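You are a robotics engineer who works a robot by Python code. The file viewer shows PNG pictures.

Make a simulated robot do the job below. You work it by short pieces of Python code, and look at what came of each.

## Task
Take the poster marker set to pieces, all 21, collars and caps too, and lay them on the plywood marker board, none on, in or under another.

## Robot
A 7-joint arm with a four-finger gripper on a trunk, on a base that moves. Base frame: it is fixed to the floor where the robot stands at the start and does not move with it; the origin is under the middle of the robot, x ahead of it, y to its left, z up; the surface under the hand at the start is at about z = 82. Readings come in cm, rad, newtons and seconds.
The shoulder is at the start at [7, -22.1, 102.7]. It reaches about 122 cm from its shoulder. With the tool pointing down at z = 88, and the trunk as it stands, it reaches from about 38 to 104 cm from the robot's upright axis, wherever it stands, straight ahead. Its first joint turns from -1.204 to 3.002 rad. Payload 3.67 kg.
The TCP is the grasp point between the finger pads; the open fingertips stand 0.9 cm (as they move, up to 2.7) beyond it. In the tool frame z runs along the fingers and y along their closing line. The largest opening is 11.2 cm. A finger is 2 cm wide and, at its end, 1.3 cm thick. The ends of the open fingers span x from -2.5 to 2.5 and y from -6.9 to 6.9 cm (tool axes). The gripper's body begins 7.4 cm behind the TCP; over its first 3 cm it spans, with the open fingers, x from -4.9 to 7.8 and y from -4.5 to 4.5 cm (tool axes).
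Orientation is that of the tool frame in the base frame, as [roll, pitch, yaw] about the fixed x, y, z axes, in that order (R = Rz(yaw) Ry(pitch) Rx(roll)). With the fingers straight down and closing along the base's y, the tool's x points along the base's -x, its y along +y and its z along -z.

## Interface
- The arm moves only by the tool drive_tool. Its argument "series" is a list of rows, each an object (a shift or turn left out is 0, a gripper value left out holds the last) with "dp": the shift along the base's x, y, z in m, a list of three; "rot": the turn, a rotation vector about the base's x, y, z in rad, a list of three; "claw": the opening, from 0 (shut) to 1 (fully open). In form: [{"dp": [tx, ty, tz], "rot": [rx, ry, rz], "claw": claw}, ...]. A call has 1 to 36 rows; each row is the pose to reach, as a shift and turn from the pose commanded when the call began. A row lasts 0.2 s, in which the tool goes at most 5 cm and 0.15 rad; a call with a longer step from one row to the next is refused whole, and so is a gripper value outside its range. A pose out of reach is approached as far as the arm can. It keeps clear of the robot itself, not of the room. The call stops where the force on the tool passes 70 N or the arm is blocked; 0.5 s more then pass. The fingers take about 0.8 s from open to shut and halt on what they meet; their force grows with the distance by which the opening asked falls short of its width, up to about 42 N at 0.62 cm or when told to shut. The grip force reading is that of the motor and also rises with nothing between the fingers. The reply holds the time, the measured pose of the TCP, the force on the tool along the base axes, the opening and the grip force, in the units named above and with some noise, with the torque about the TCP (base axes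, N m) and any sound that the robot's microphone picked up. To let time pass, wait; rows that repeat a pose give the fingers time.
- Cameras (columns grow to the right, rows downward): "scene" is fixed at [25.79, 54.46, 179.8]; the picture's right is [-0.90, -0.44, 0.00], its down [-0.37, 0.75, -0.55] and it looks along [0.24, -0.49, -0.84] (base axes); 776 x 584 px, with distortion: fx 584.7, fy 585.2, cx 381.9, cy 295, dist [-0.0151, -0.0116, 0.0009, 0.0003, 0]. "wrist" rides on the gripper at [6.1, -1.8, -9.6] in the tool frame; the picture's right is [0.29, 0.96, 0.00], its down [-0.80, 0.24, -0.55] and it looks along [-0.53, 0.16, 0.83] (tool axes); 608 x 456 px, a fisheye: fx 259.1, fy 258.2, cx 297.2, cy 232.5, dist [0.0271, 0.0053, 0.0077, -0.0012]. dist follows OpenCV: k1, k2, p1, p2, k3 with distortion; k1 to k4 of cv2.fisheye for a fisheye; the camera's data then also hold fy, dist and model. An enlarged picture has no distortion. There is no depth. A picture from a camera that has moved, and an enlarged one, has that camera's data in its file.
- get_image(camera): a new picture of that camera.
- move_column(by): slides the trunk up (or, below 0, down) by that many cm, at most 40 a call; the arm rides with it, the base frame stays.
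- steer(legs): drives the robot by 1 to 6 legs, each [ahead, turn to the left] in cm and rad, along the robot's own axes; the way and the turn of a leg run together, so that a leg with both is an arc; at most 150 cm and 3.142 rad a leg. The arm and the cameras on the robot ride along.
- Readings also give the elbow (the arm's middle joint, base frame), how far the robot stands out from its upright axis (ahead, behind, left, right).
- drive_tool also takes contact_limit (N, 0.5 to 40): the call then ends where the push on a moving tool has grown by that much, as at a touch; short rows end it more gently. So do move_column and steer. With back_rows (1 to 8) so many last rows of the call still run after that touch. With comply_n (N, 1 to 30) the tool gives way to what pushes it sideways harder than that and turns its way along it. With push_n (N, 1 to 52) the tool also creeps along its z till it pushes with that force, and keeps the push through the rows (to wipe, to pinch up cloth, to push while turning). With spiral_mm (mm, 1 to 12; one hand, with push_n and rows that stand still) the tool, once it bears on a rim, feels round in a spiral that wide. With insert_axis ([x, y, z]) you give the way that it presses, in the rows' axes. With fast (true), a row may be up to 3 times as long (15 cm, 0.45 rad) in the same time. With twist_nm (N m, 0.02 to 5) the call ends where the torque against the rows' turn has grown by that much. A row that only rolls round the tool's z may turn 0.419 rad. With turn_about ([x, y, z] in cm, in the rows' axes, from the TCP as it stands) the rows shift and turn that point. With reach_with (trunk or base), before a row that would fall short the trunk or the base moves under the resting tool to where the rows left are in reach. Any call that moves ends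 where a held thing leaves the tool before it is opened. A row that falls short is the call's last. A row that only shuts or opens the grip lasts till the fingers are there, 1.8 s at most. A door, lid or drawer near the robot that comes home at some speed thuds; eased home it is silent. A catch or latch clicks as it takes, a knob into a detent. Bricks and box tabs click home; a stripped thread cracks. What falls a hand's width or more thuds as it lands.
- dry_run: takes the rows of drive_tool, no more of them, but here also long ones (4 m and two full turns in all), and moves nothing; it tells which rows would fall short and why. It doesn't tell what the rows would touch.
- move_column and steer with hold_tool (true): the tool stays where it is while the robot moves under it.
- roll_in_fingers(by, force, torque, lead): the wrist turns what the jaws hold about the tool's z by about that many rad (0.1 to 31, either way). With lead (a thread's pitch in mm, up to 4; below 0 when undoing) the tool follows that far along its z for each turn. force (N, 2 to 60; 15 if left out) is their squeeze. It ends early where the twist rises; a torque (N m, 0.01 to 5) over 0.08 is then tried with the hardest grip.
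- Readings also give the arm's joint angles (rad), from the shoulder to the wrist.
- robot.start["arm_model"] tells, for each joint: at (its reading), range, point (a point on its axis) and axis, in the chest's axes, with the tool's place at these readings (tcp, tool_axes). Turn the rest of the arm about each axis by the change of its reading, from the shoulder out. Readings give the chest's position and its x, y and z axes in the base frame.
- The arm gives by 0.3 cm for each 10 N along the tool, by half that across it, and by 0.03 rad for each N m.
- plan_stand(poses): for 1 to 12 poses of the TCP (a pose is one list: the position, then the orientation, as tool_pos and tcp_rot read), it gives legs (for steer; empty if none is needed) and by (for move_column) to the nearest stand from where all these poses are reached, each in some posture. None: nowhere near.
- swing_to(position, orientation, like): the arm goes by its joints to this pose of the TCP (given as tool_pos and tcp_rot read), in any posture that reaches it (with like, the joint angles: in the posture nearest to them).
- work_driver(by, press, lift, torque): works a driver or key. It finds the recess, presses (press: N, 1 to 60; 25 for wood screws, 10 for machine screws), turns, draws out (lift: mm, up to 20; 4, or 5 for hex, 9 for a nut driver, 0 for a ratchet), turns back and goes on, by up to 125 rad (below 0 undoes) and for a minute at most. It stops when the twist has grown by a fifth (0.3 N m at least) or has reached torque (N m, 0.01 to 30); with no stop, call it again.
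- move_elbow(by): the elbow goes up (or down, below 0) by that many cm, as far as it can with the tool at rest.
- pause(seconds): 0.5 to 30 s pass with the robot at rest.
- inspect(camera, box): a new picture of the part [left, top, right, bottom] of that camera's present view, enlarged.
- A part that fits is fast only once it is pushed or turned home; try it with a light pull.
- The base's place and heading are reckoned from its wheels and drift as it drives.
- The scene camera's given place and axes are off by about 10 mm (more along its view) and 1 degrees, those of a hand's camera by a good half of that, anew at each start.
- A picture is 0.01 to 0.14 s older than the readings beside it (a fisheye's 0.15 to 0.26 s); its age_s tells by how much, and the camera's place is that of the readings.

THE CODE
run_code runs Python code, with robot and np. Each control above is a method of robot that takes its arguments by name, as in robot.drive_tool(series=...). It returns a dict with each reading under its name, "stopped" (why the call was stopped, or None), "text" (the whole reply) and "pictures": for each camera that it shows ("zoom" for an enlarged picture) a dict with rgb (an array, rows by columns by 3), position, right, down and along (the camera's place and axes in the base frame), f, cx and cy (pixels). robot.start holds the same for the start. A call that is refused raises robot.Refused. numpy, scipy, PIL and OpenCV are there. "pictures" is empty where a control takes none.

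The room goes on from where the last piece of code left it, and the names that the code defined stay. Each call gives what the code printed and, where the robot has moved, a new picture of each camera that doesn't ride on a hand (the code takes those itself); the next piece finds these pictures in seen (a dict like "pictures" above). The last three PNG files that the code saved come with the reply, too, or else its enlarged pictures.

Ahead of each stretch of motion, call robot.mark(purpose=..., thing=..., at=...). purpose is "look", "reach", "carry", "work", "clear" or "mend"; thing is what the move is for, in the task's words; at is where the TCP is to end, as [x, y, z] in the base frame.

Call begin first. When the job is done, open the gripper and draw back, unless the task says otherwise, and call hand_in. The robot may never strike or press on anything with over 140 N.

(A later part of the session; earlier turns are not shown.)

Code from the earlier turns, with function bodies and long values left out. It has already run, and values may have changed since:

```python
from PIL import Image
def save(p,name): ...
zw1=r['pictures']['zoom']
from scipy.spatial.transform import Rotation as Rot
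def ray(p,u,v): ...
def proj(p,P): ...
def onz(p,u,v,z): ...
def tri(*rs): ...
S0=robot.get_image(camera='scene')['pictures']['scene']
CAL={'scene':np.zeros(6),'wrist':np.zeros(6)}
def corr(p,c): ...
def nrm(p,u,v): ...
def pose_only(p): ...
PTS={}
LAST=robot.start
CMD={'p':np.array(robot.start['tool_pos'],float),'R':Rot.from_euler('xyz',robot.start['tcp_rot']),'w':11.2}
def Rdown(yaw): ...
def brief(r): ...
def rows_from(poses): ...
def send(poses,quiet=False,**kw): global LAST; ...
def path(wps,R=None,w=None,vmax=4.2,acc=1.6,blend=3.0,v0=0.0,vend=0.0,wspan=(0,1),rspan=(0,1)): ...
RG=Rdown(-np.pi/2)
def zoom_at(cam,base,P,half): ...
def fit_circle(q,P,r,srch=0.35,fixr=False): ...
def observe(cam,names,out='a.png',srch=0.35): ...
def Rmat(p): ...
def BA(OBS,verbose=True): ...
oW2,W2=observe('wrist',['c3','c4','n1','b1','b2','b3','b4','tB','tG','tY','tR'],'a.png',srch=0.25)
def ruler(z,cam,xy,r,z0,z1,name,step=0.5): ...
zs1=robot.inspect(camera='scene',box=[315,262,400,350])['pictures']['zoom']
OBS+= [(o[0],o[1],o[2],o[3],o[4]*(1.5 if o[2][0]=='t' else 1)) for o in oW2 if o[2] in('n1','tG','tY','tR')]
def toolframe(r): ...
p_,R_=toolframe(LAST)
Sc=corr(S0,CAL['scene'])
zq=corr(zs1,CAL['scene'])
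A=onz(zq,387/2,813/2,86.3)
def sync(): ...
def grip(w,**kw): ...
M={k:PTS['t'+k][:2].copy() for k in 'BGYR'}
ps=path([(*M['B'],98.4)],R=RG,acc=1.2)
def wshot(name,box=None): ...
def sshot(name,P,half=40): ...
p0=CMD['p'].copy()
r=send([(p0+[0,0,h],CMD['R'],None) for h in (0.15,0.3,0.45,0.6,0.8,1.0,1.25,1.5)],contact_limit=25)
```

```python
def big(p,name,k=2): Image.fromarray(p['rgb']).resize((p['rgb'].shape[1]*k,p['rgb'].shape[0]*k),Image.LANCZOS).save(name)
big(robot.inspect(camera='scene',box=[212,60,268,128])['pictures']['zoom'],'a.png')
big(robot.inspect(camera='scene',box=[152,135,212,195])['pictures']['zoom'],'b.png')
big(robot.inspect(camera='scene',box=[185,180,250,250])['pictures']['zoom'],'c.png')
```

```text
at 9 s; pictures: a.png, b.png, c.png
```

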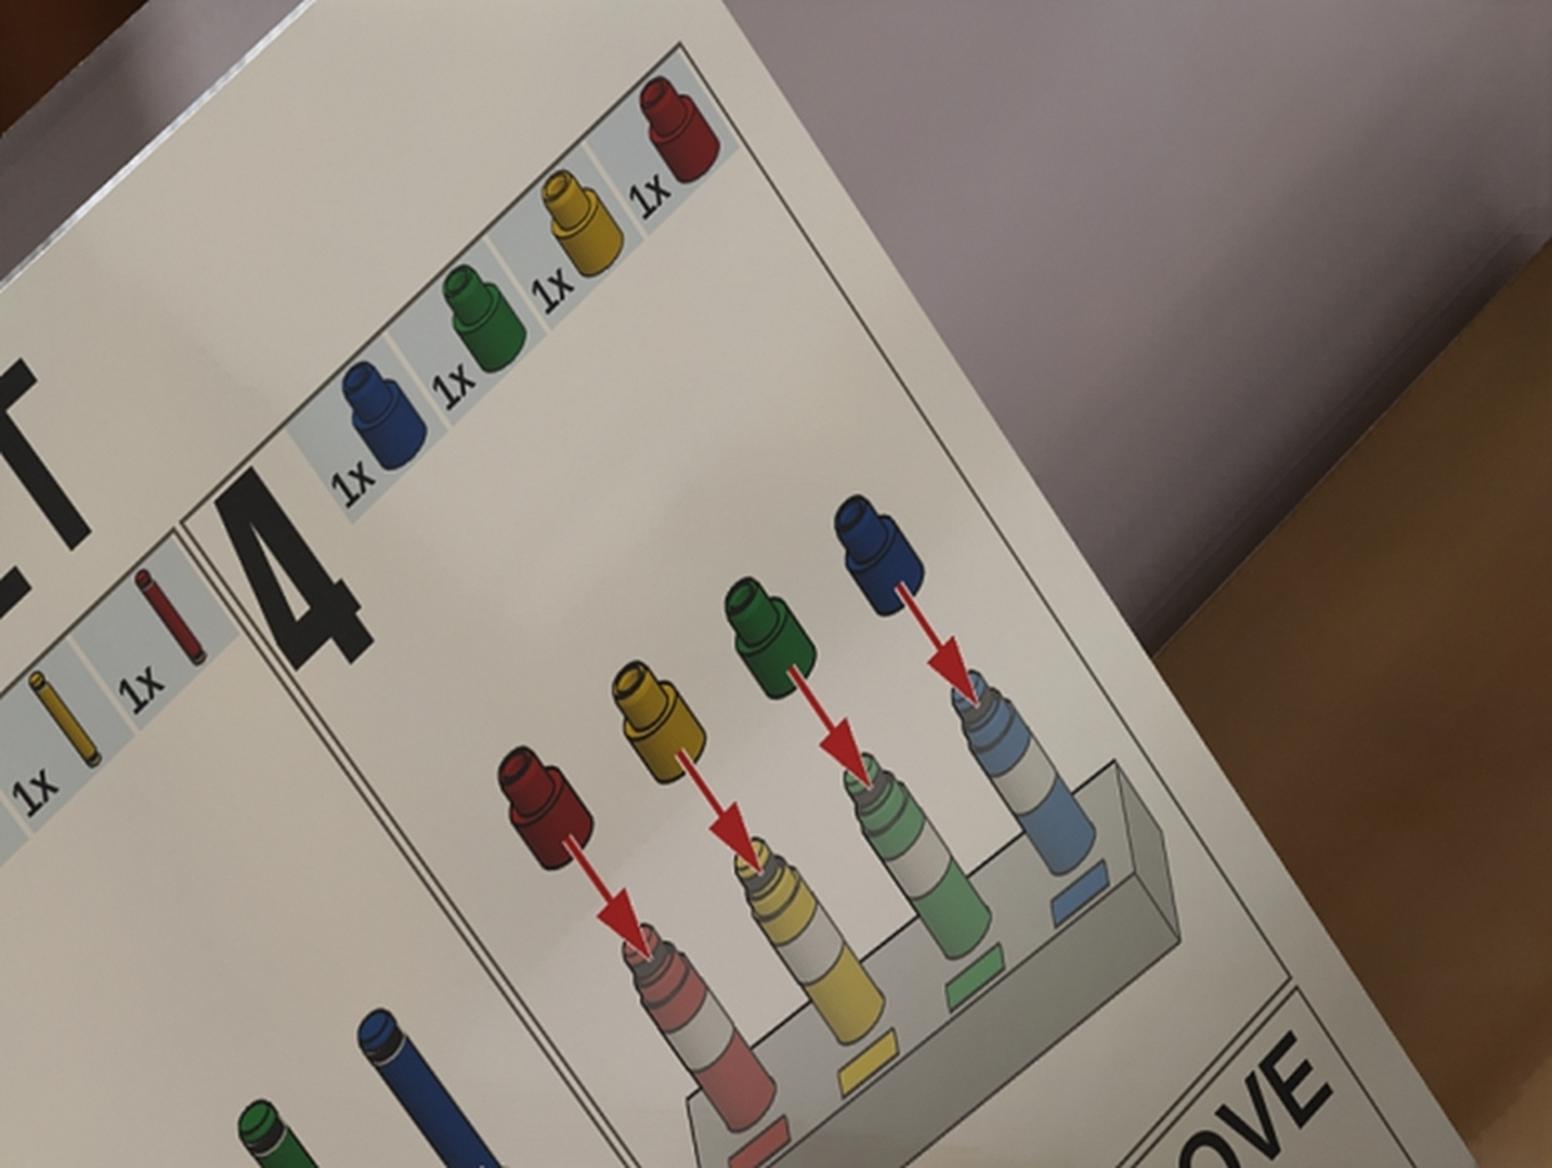

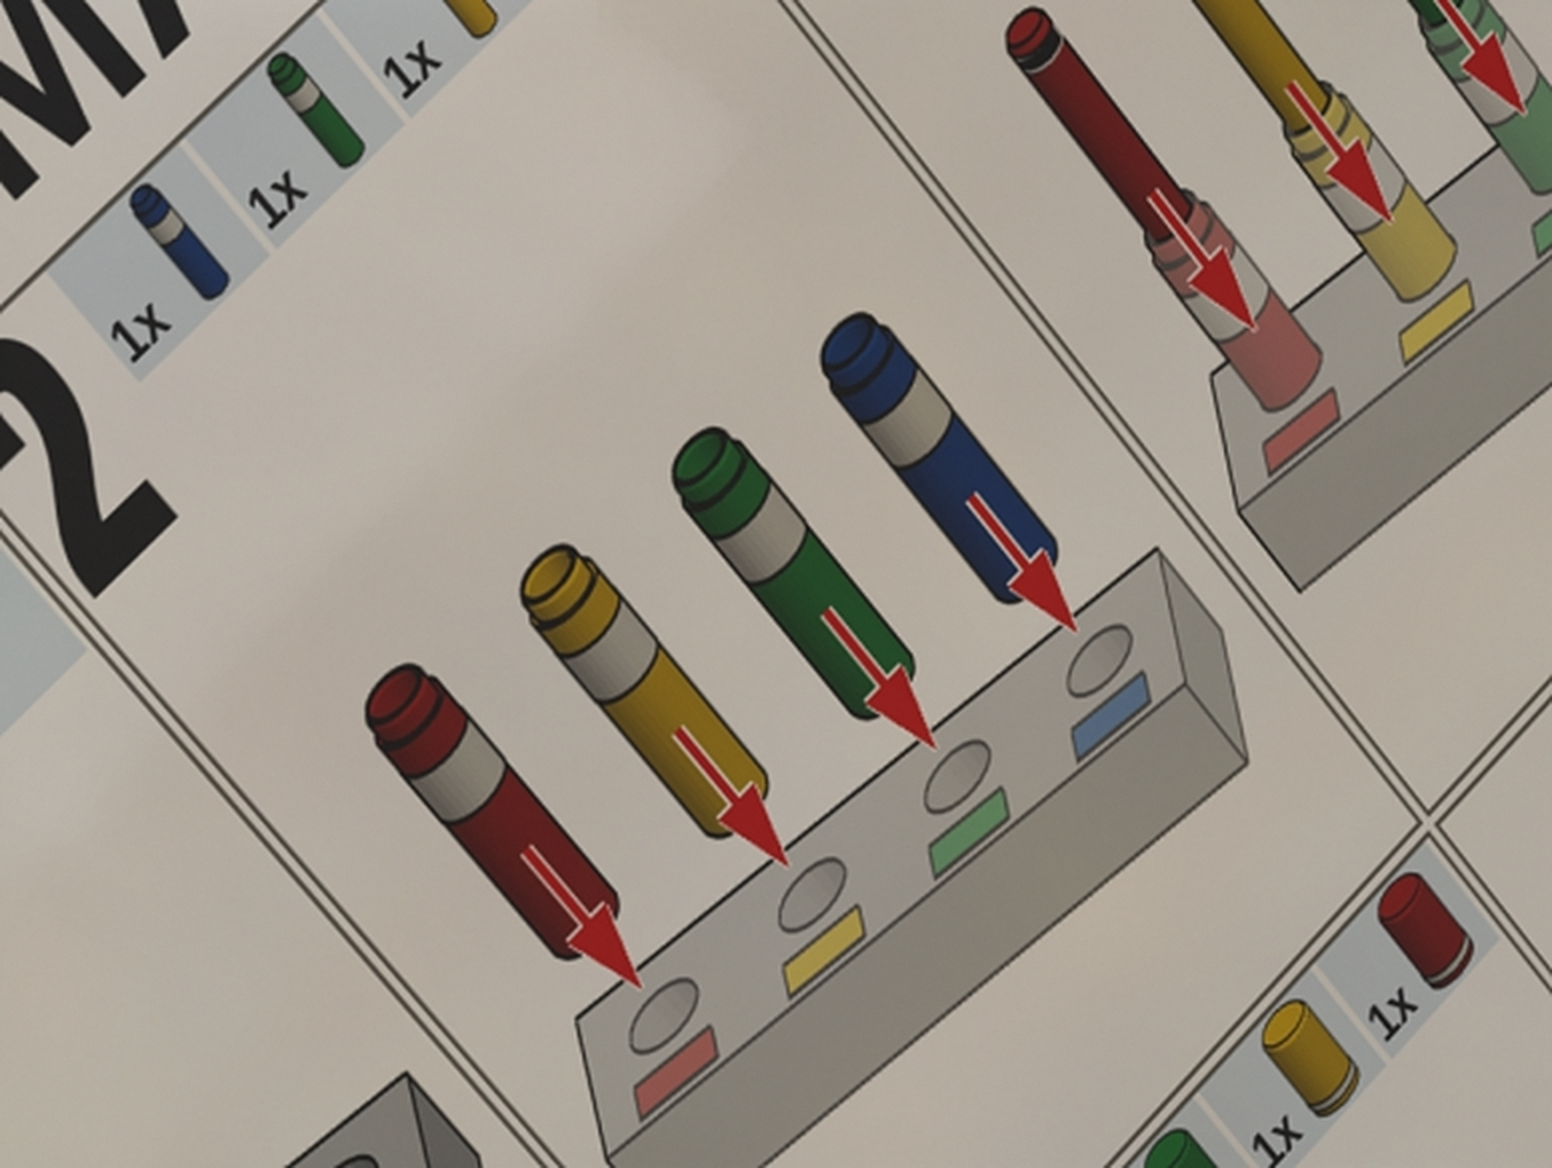

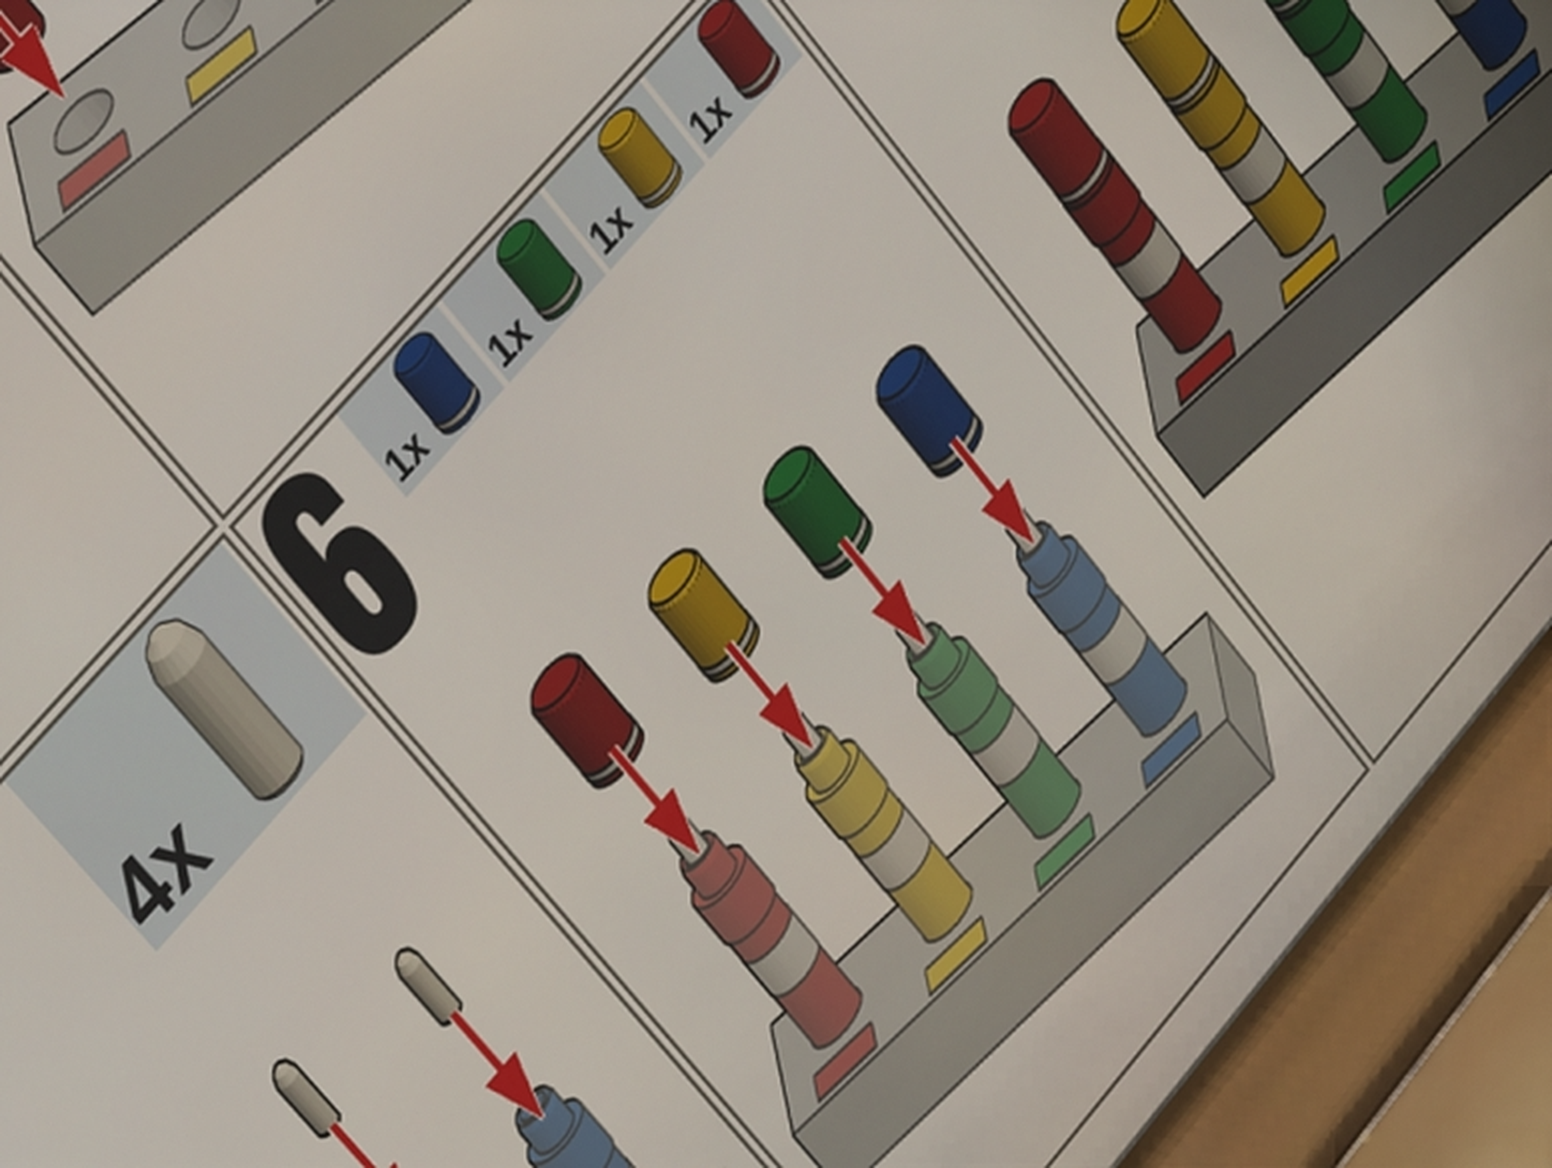

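```python
robot.mark(purpose='mend',thing='blue marker back into the stand',at=[54.5,-15.75,98.3])
print(CMD['p'])
CMD['p'][:2]=CMD['p'][:2]
p0=CMD['p'].copy()
r=send([(p0+[0,0,-h],CMD['R'],None) for h in np.arange(0.15,1.96,0.15)],contact_limit=3)
print(r['text'])
sshot('b.png',[*M['B'],93],45)
```

```text
[ 54.55 -15.74  99.9 ]
t 12.0 pos [54.22, -15.75, 98.4] rot [3.133, 0.004, -1.572] F [0.4, 0.1, 1.8] T [0.02, 0.0, 0.06] w 2.89 gf 32.8 stop: stopped in row 13: the force on the tool changed by as much as was asked; the commanded pose now lies on the row's line, as far along as the tool got ["joints allow a turn about the tool's z of: [4.363, -2.618]", "stopped in row 13: the force on the tool changed by as much as was asked; the commanded pose now lies on the row's line, as far along as the tool got"]
time: 12.0
tool_pos: [54.22, -15.75, 98.4]
tcp_rot: [3.133, 0.004, -1.572]
contact_force: [0.4, 0.1, 1.8]
wrist_torque: [0.02, 0.0, 0.06]
gripper_width: 2.89
grip_force: 32.8
joint angles: [2.719, 0.604, 0.614, 2.218, -0.843, -1.07, -0.606]
elbow: [27.83, -49.83, 141.47]
joints allow a turn about the tool's z of: [4.363, -2.618]
trunk travel left (down, up): [-47.5, 36.5]
robot x, y, heading: [0.2, 0.24, 0.001]
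stands out: [61.1, 28.0, 30.0, 59.4]
chest position: [0.04, -0.12, 102.64]
chest axes: [[1.0, 0.0, -0.0001], [0.0, 1.0, 0.0003], [0.0001, -0.0003, 1.0]]
stopped in row 13: the force on the tool changed by as much as was asked; the commanded pose now lies on the row's line, as far along as the tool got
at 12 s; pictures: scene, b.png
```

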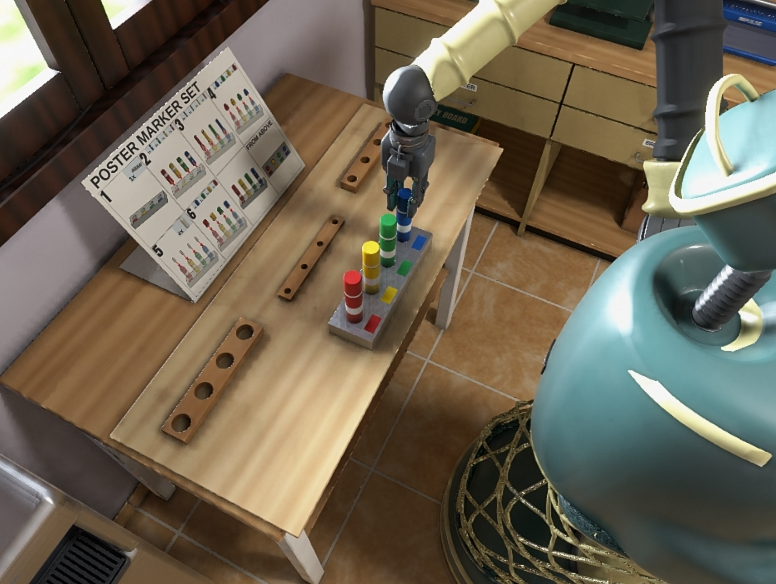

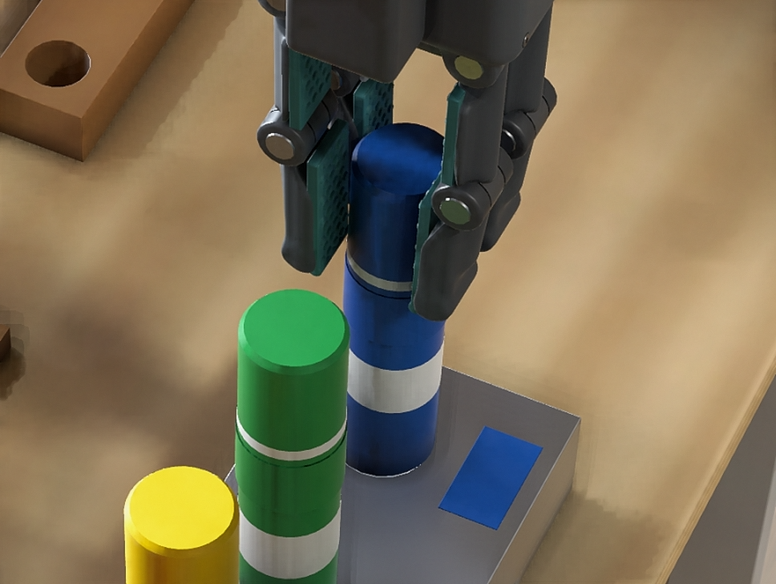

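```python
CMD['p']=np.array([54.55,-15.74,98.4]); CMD['R']=RG
def send(poses,quiet=False,**kw):
    global LAST
    p0=CMD['p'].copy(); R0=CMD['R']
    r=robot.drive_tool(series=rows_from(poses),**kw); LAST=r
    ws=[w for _,_,w in poses if w is not None]
    if ws: CMD['w']=ws[-1]
    if r['stopped'] and "row's line" in r['stopped']:
        import re
        k=int(re.search(r'row (\d+)',r['stopped']).group(1))-1
        b=np.array(poses[min(k,len(poses)-1)][0],float); a=np.array(poses[k-1][0],float) if k>0 else p0
        d=b-a
        if np.linalg.norm(d)>1e-6:
            d/=np.linalg.norm(d); CMD['p']=a+d*((np.array(r['tool_pos'])-a)@d)
        else: CMD['p']=b
        CMD['R']=poses[min(k,len(poses)-1)][1]
    elif r['stopped'] or 'push_n' in kw or 'comply_n' in kw:
        CMD['p']=np.array(r['tool_pos'],float); CMD['R']=Rot.from_euler('xyz',r['tcp_rot'])
    else:
        CMD['p']=np.array(poses[-1][0],float); CMD['R']=poses[-1][1]
    if not quiet: brief(r)
    return r
def brief(r):
    extra=[l for l in r['text'].split('\n') if not l.startswith(('time','tool_pos','tcp_rot','contact_force:','wrist_torque','gripper_width','grip_force','joint angles','elbow','trunk travel','robot x','stands out','chest','joints allow','stopped in'))]
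    print('t',r['time'],'pos',r['tool_pos'],'rot',r['tcp_rot'],'F',r['contact_force'],'T',r['wrist_torque'],'w',r['gripper_width'],'gf',r['grip_force'],'stop:',(r['stopped'] or '')[:75],extra)
p0=CMD['p'].copy()
r=send([(p0+[0,0,-h],RG,None) for h in (0.2,0.4,0.6,0.6,0.6)])
robot.mark(purpose='work',thing='blue cap',at=[54.5,-15.75,98.8])
r=send([(p0+[0,0,h],RG,None) for h in (-0.3,0,0.15,0.25,0.25,0.25)])
```

```text
t 13.0 pos [54.46, -15.83, 98.5] rot [3.136, 0.002, -1.573] F [0.3, 0.5, 15.0] T [-0.08, 0.05, 0.0] w 2.89 gf 32.0 stop:  ['mean force: [0.1, -0.52, 16.2]']
t 14.3 pos [54.41, -15.87, 98.6] rot [3.134, 0.003, -1.572] F [0.4, 0.4, -1.8] T [0.03, -0.02, -0.01] w 2.89 gf 32.3 stop:  ['mean force: [0.0, 0.24, -1.09]']
at 14 s; pictures: scene
```

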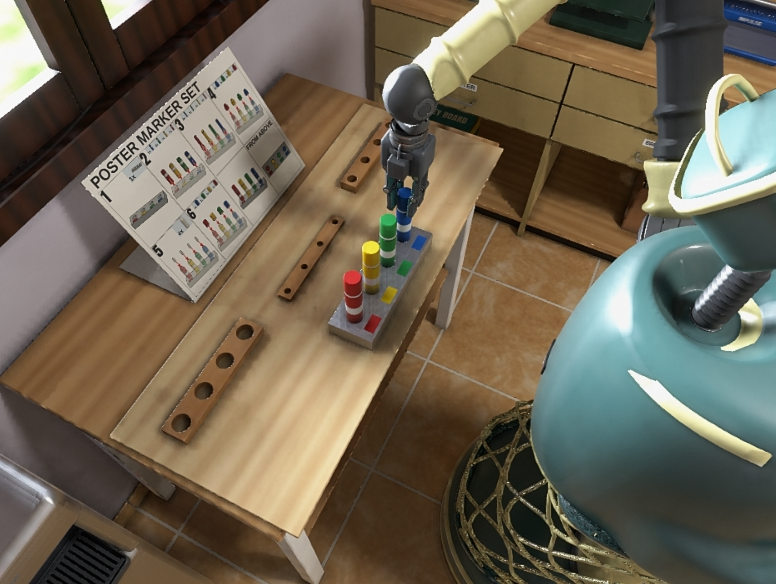

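```python
def lean(k,th,ex,up,ztcp,sgn=-1,zp=84.8,xoff=0.0):
    "pose leaned by th about the socket, ex cm further sideways, up cm along the marker"
    Rl=Rot.from_rotvec([-sgn*th,0,0])
    p=np.array([*M[k],zp])+Rl.apply([0,sgn*ex+xoff,ztcp-zp+up])
    return p,Rl*RG,None
def meanF(r):
    import re
    m=re.search(r'mean force: \[(.*?)\]',r['text']); return np.array([float(x) for x in m.group(1).split(',')]) if m else np.array(r['contact_force'])
r=send([lean('B',t,e,0,98.45) for t,e in[(0.01,0),(0.02,0),(0.03,0.05),(0.03,0.1),(0.03,0.1),(0.03,0.1)]],contact_limit=10)
```

```text
t 15.7 pos [54.44, -16.38, 98.54] rot [3.135, 0.039, -1.575] F [0.2, 2.4, -0.8] T [0.29, -0.02, 0.0] w 2.89 gf 32.5 stop:  ['mean force: [0.19, 2.08, -0.79]']
at 16 s; pictures: scene
```

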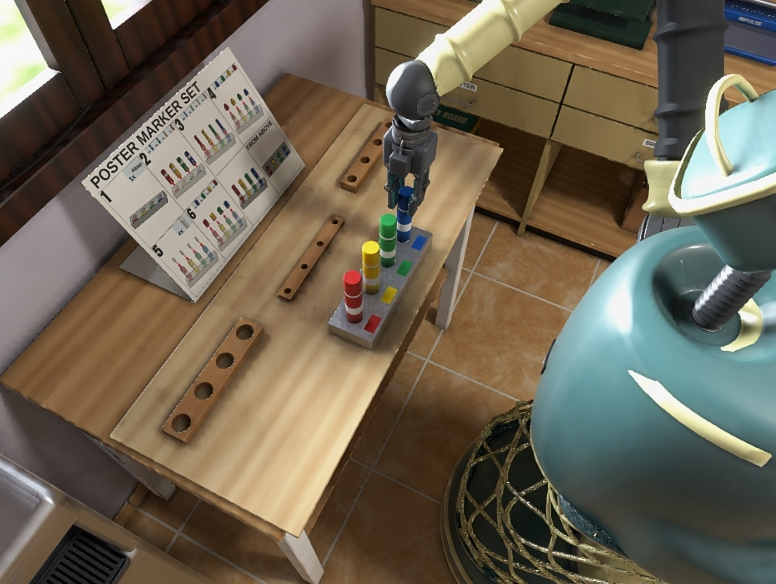

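```python
r=send([lean('B',t,e,0,98.45) for t,e in[(0.04,0.12),(0.05,0.14),(0.06,0.15),(0.06,0.15),(0.06,0.15)]],contact_limit=8)
sshot('b.png',[*M['B'],91],45)
```

```text
t 16.9 pos [54.52, -16.73, 98.49] rot [3.138, 0.064, -1.572] F [-0.3, 4.6, 0.1] T [0.19, 0.07, 0.01] w 2.89 gf 31.7 stop:  ['mean force: [-0.42, 4.53, -0.26]']
at 17 s; pictures: scene, b.png
```

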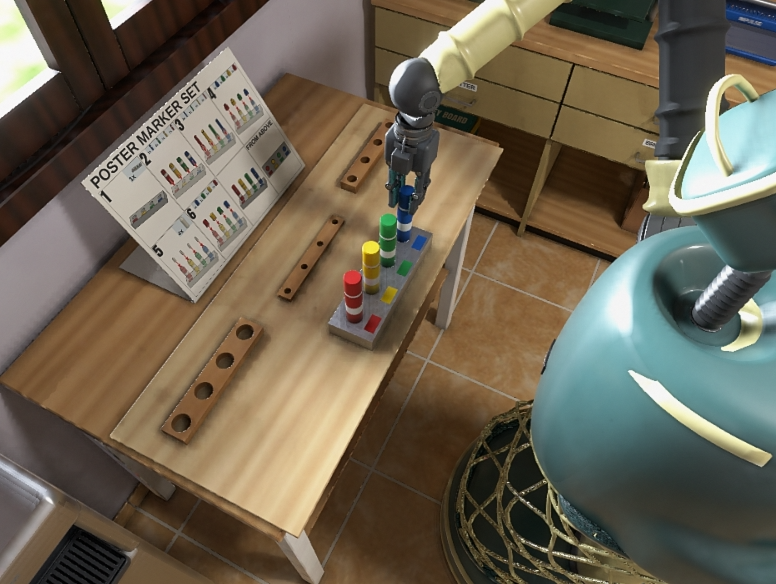

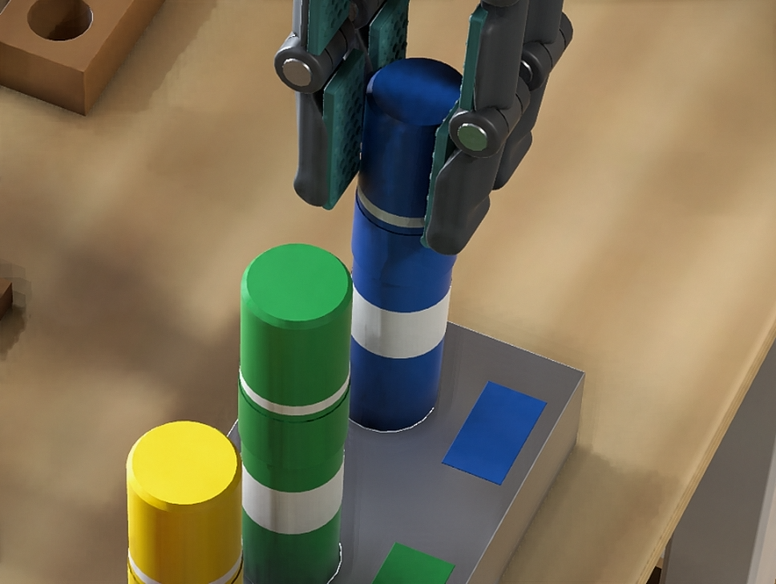

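```python
r=send([lean('B',0.066,0.22,u,98.45) for u in (0,0.1,0.25,0.4,0.4,0.4)],contact_limit=22)
sshot('b.png',[*M['B'],91],45)
```

```text
t 18.3 pos [54.48, -16.82, 98.76] rot [3.139, 0.073, -1.571] F [-0.8, 5.4, -0.8] T [0.31, -0.02, 0.01] w 2.89 gf 32.1 stop:  ['mean force: [0.04, 5.24, -1.08]', 'heard: pop']
at 18 s; pictures: scene, b.png
```

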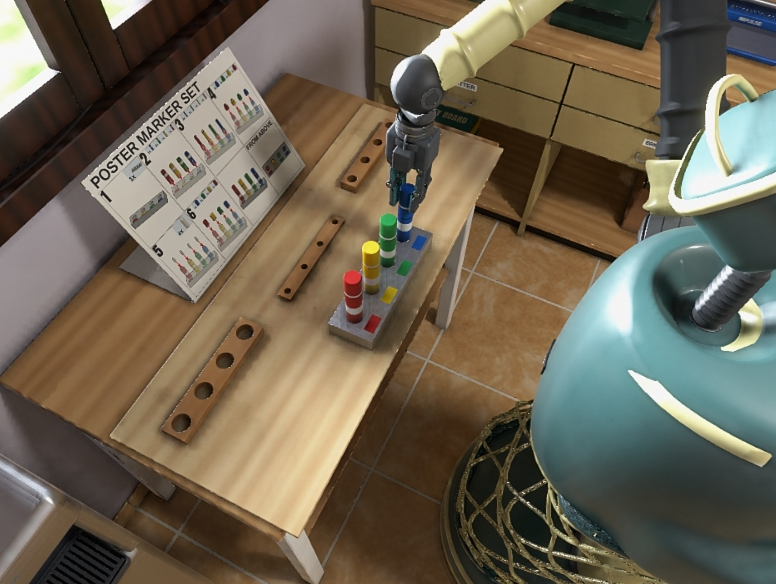

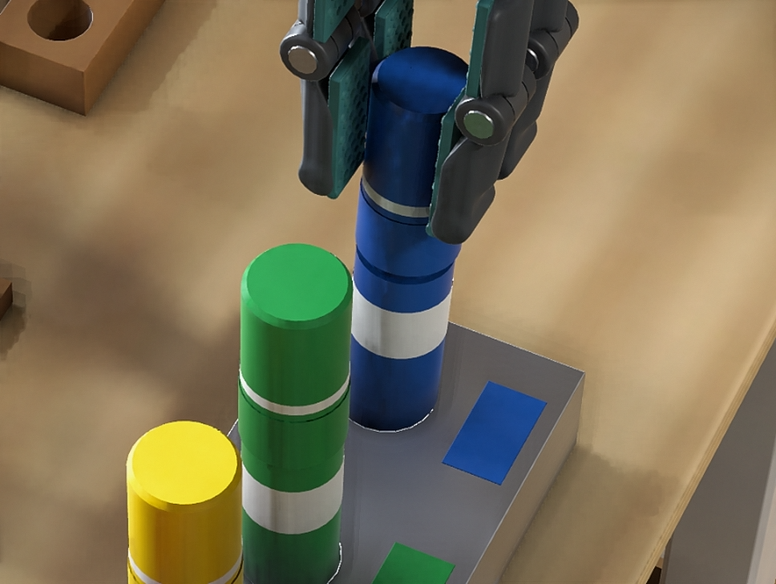

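```python
robot.mark(purpose='work',thing='blue collar with its cap',at=[54.5,-15.75,103.0])
ps=[lean('B',t,e,u,98.45) for t,e,u in[(0.045,0.12,0.45),(0.02,0.04,0.55),(0,0,0.8),(0,0,1.2),(0,0,1.8),(0,0,2.5),(0,0,3.2),(0,0,3.9),(0,0,4.4),(0,0,4.6)]]
r=send(ps)
wshot('a.png'); z=sshot('b.png',[*M['B'],95],36); ruler(z,'scene',M['B'],1.0,90,100,'b.png')
```

```text
t 20.6 pos [54.42, -15.86, 103.1] rot [3.138, 0.0, -1.57] F [-0.3, 1.2, 0.4] T [-0.05, -0.01, 0.01] w 2.89 gf 32.3 stop:  []
at 21 s; pictures: scene, a.png, b.png
```

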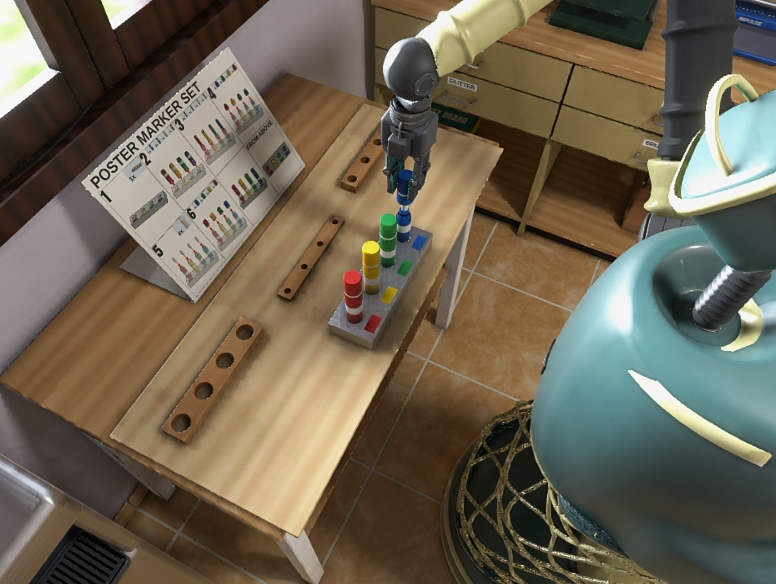

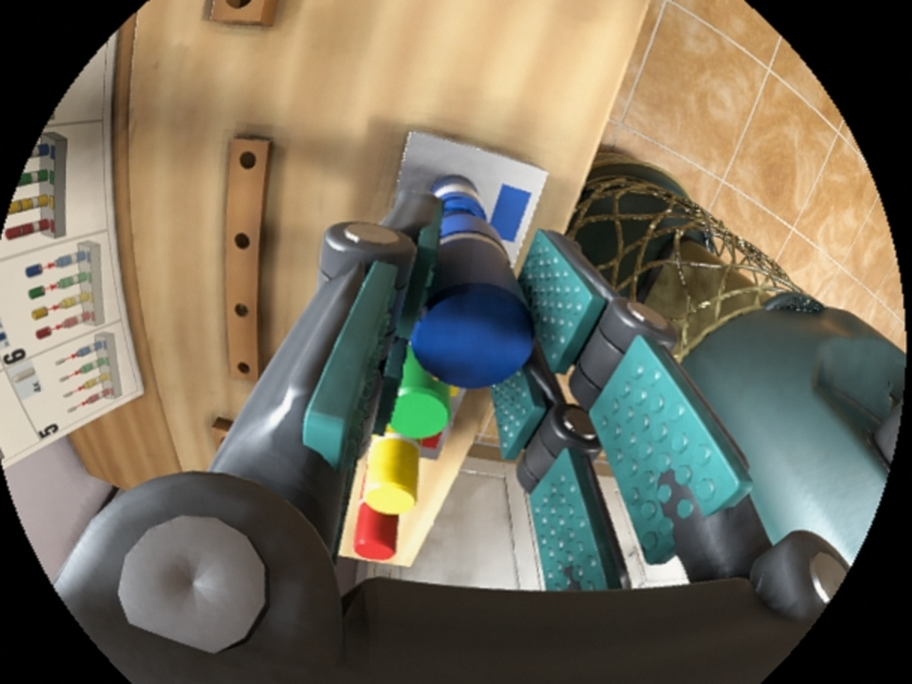

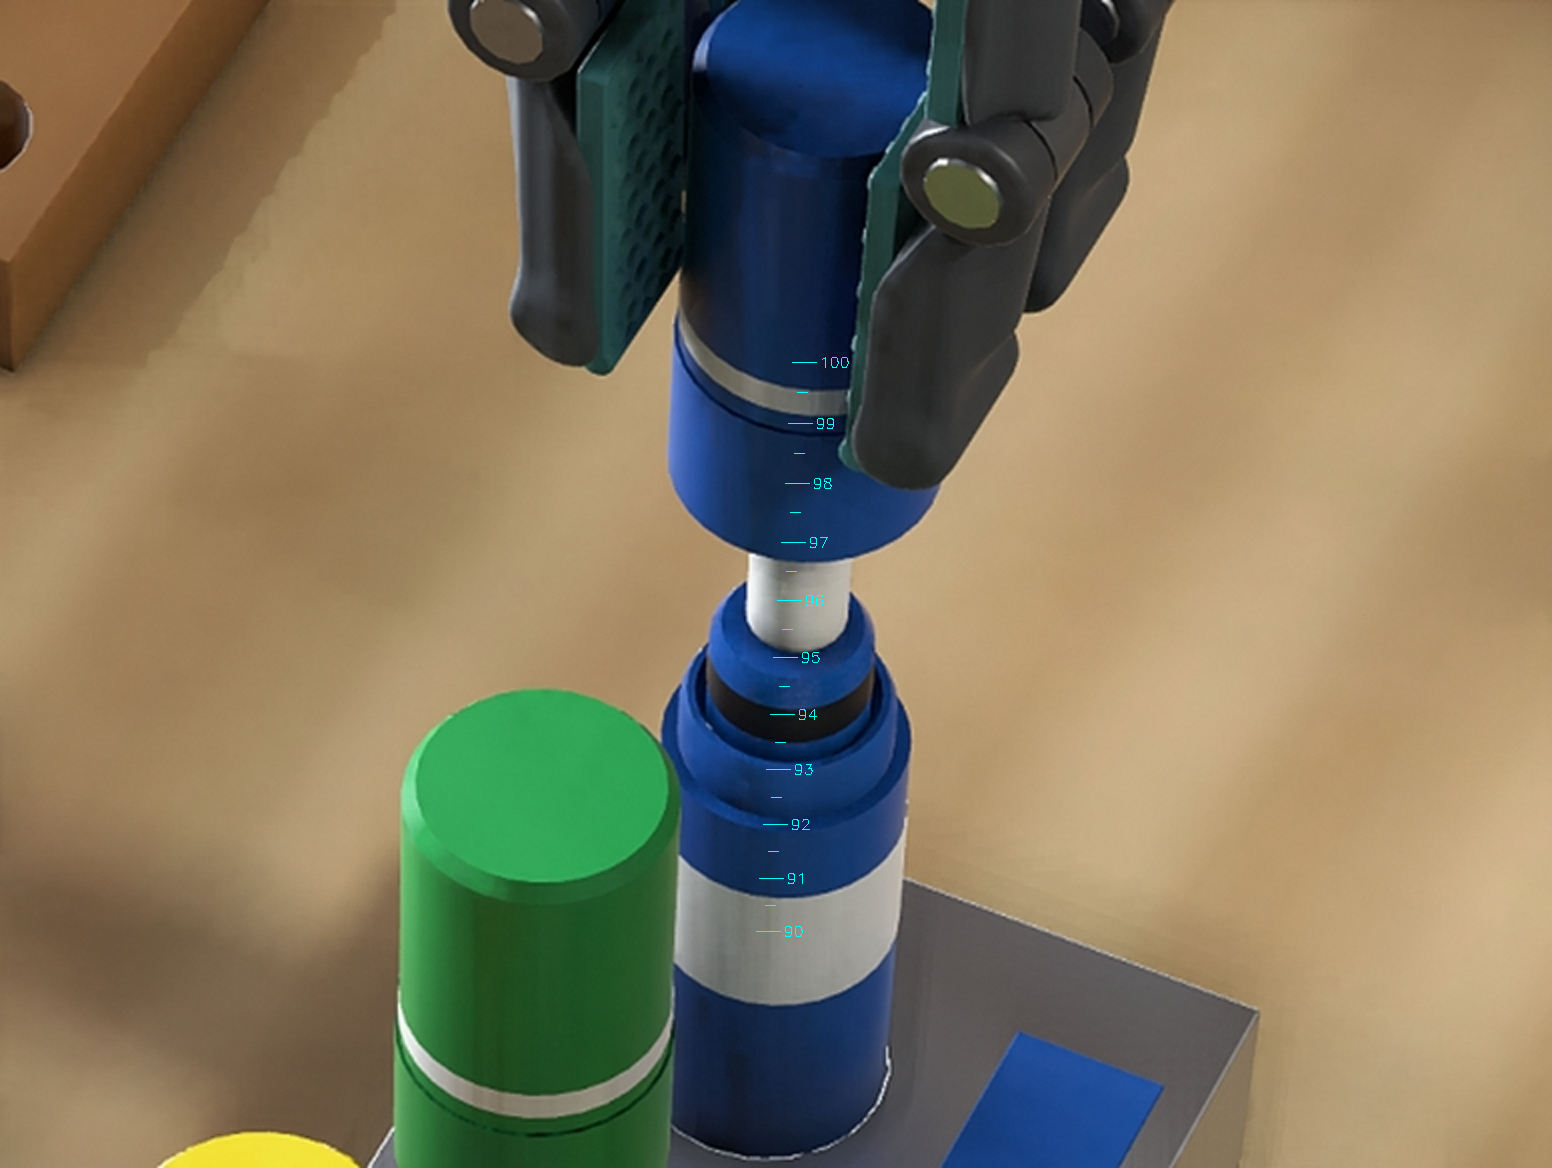

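```python
q=corr(z,CAL['scene'])
def width(q,u1,u2,v,h,k=2):
    a=onz(q,(u1+.5)/k-.5,(v+.5)/k-.5,h); b=onz(q,(u2+.5)/k-.5,(v+.5)/k-.5,h); return round(float(np.linalg.norm(a-b)),3),(a+b)/2
print('collar',width(q,669,941,470,97.3))
print('barrel',width(q,663,911,730,92.5))
print('neck',width(q,681,897,700,93.2))
print('core',width(q,709,874,640,94.4))
print('nib',width(q,747,849,610,94.7))
print('green cap',width(q,401,680,800,98.7))
z2=sshot('a.png',[*M['B'],95.5],20); big(z2,'a.png')
z3=sshot('b.png',[*M['R'],90],22); big(z3,'b.png')
```

```text
collar (3.148, array([ 54.4 , -15.63,  97.3 ]))
barrel (2.978, array([ 54.5 , -15.82,  92.5 ]))
neck (2.579, array([ 54.44, -15.69,  93.2 ]))
core (1.951, array([ 54.42, -15.58,  94.4 ]))
nib (1.205, array([ 54.44, -15.79,  94.7 ]))
green cap (3.091, array([54.45, -8.69, 98.7 ]))
at 21 s; pictures: a.png, b.png
```

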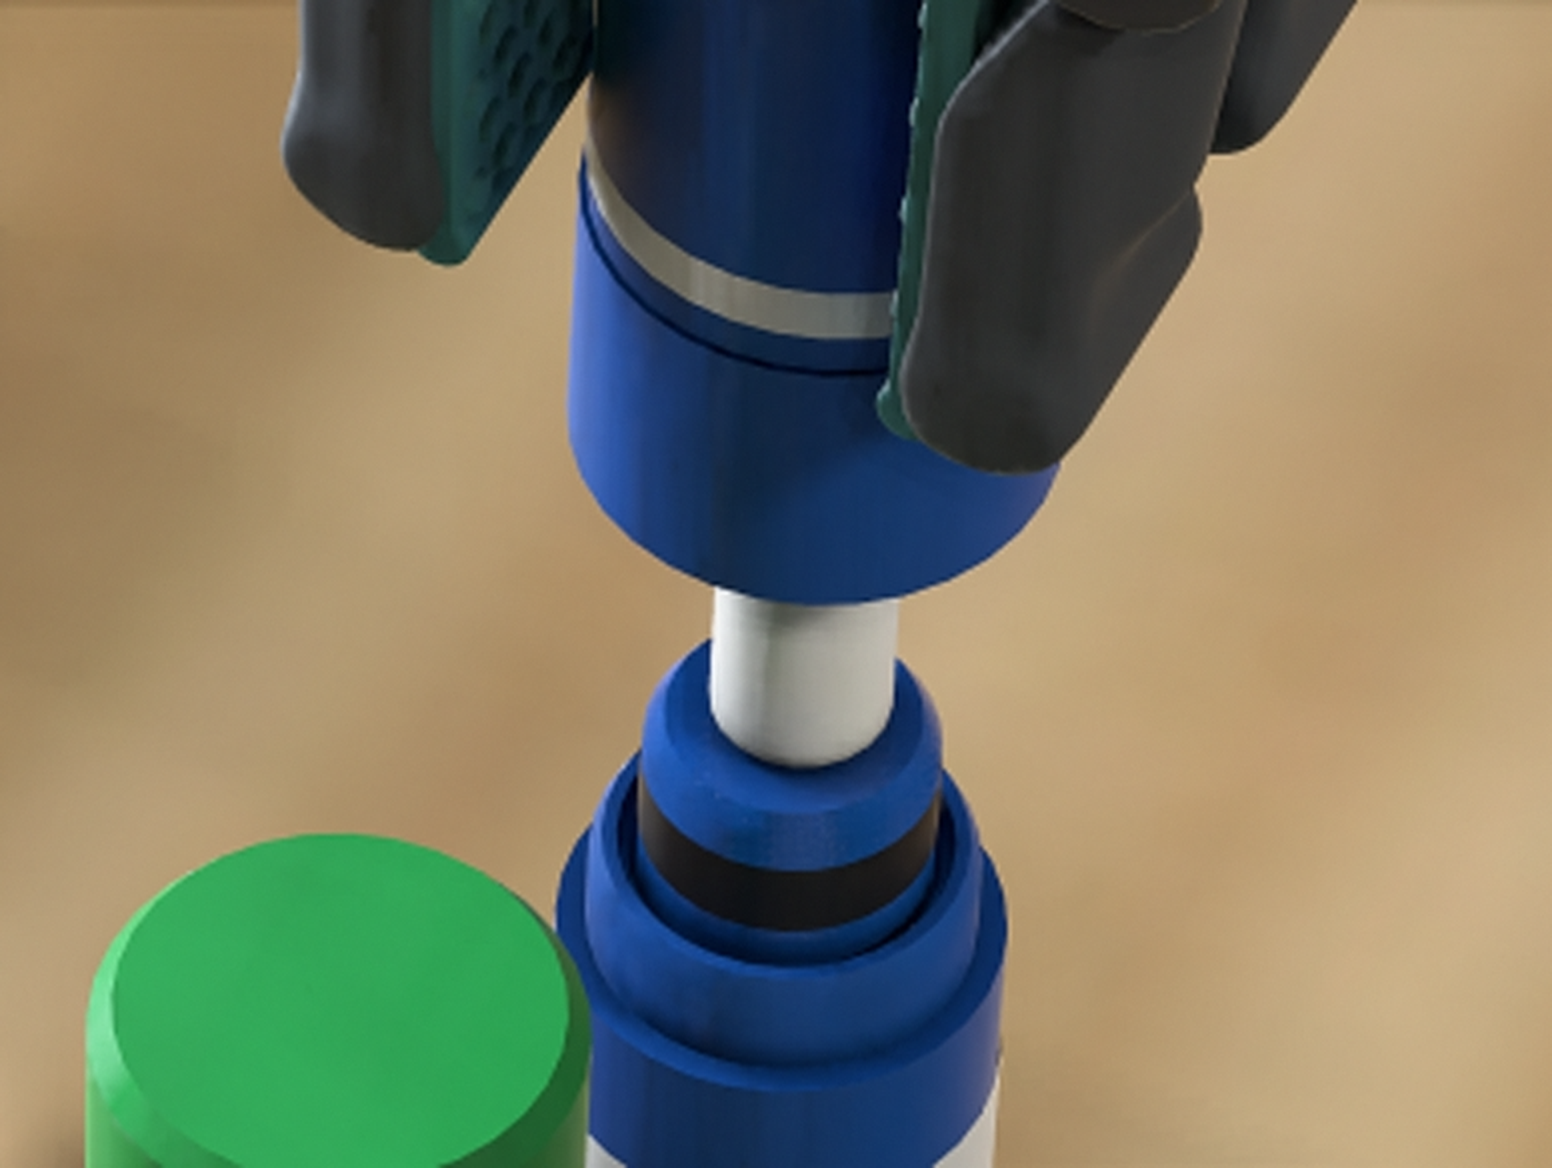

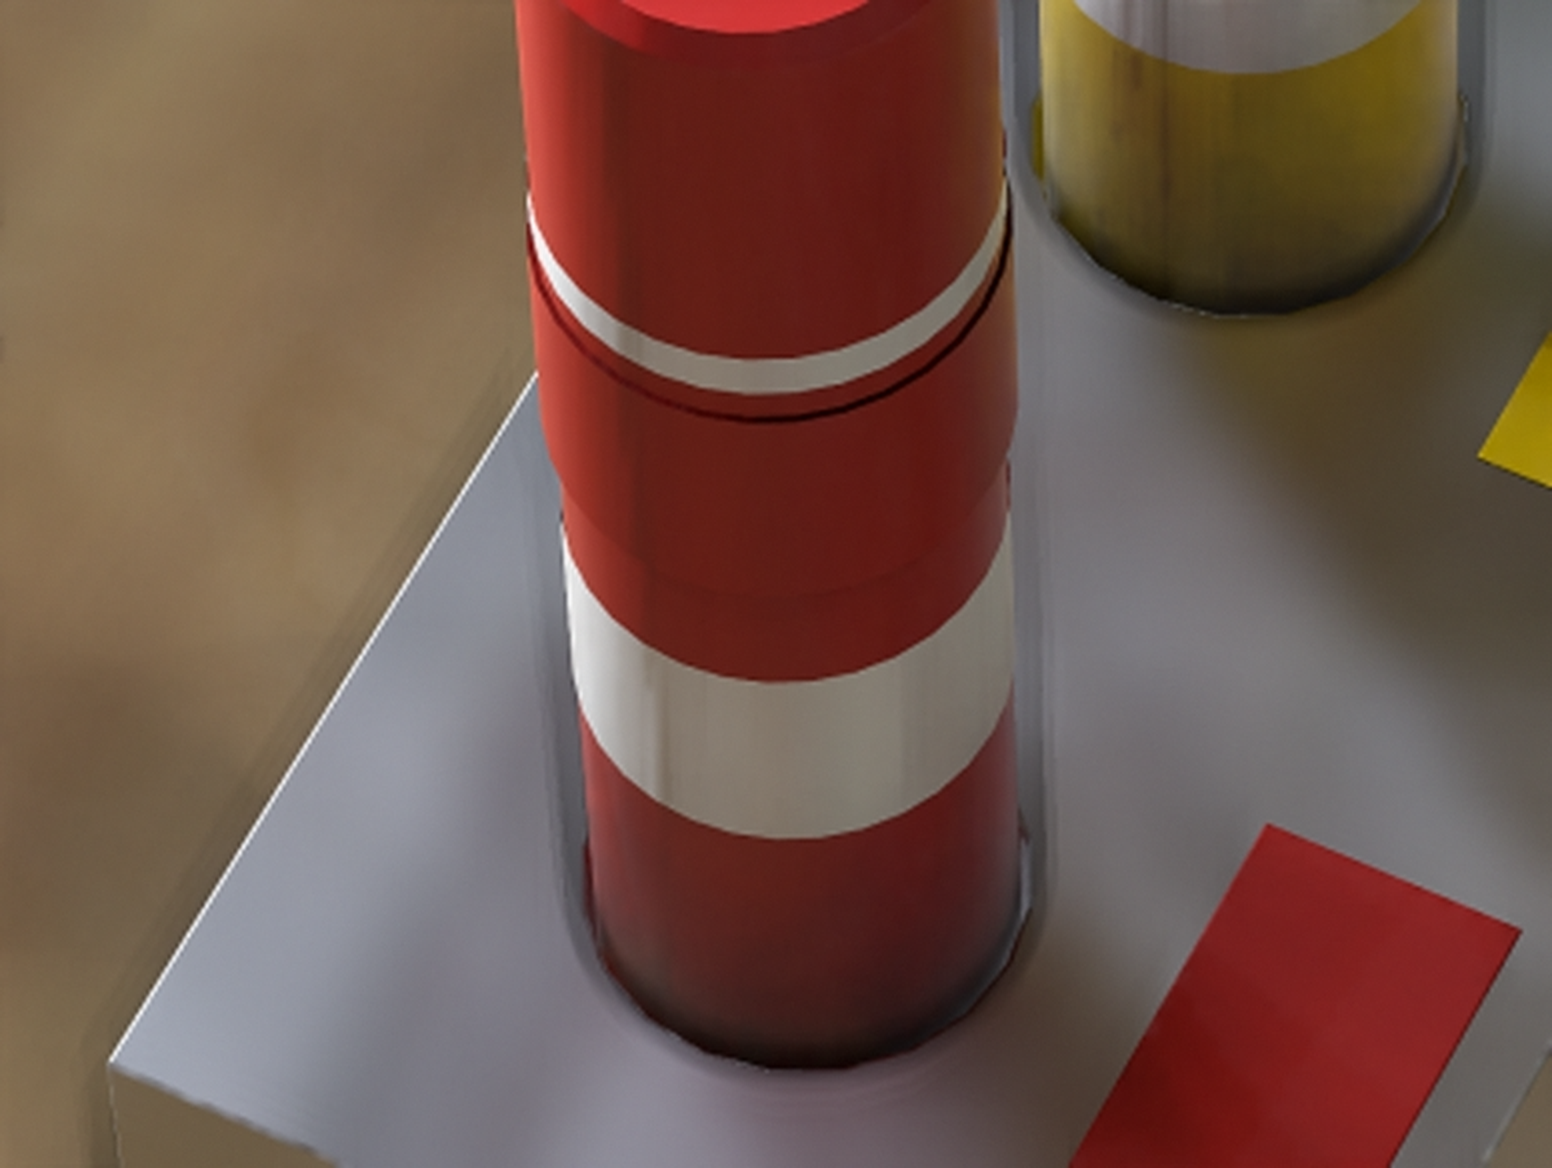

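```python
H=PTS['b1'][:2].copy()
robot.mark(purpose='carry',thing='blue collar with its cap, to the rack hole',at=[*H,88.5])
ps=path([(*M['B'],107.0),(64,-9,106),(*H,97),(*H,91.3)],R=RG,blend=[1.5,6,4],acc=1.2)
print(len(ps),np.array([p[0] for p in ps]))
r=send(ps)
wshot('a.png'); z=sshot('b.png',[*H,86],24); big(z,'b.png'); sshot('c.png',[*M['B'],95],30)
```

```text
16 [[ 54.55 -15.74 103.79]
 [ 54.55 -15.74 105.66]
 [ 56.41 -14.41 106.8 ]
 [ 59.63 -12.1  106.46]
 [ 62.56  -9.32 105.87]
 [ 64.68  -5.96 104.89]
 [ 65.95  -2.28 103.63]
 [ 67.04   1.44 102.31]
 [ 68.12   5.17 101.  ]
 [ 69.2    8.9   99.68]
 [ 70.23  12.42  98.43]
 [ 71.01  15.09  96.9 ]
 [ 71.35  16.28  94.74]
 [ 71.41  16.49  92.93]
 [ 71.41  16.49  91.77]
 [ 71.41  16.49  91.3 ]]
t 24.2 pos [71.1, 16.56, 91.38] rot [3.138, 0.0, -1.57] F [-0.4, 0.8, 0.2] T [-0.02, -0.04, -0.02] w 2.89 gf 31.5 stop:  []
at 24 s; pictures: scene, a.png, b.png, c.png
```

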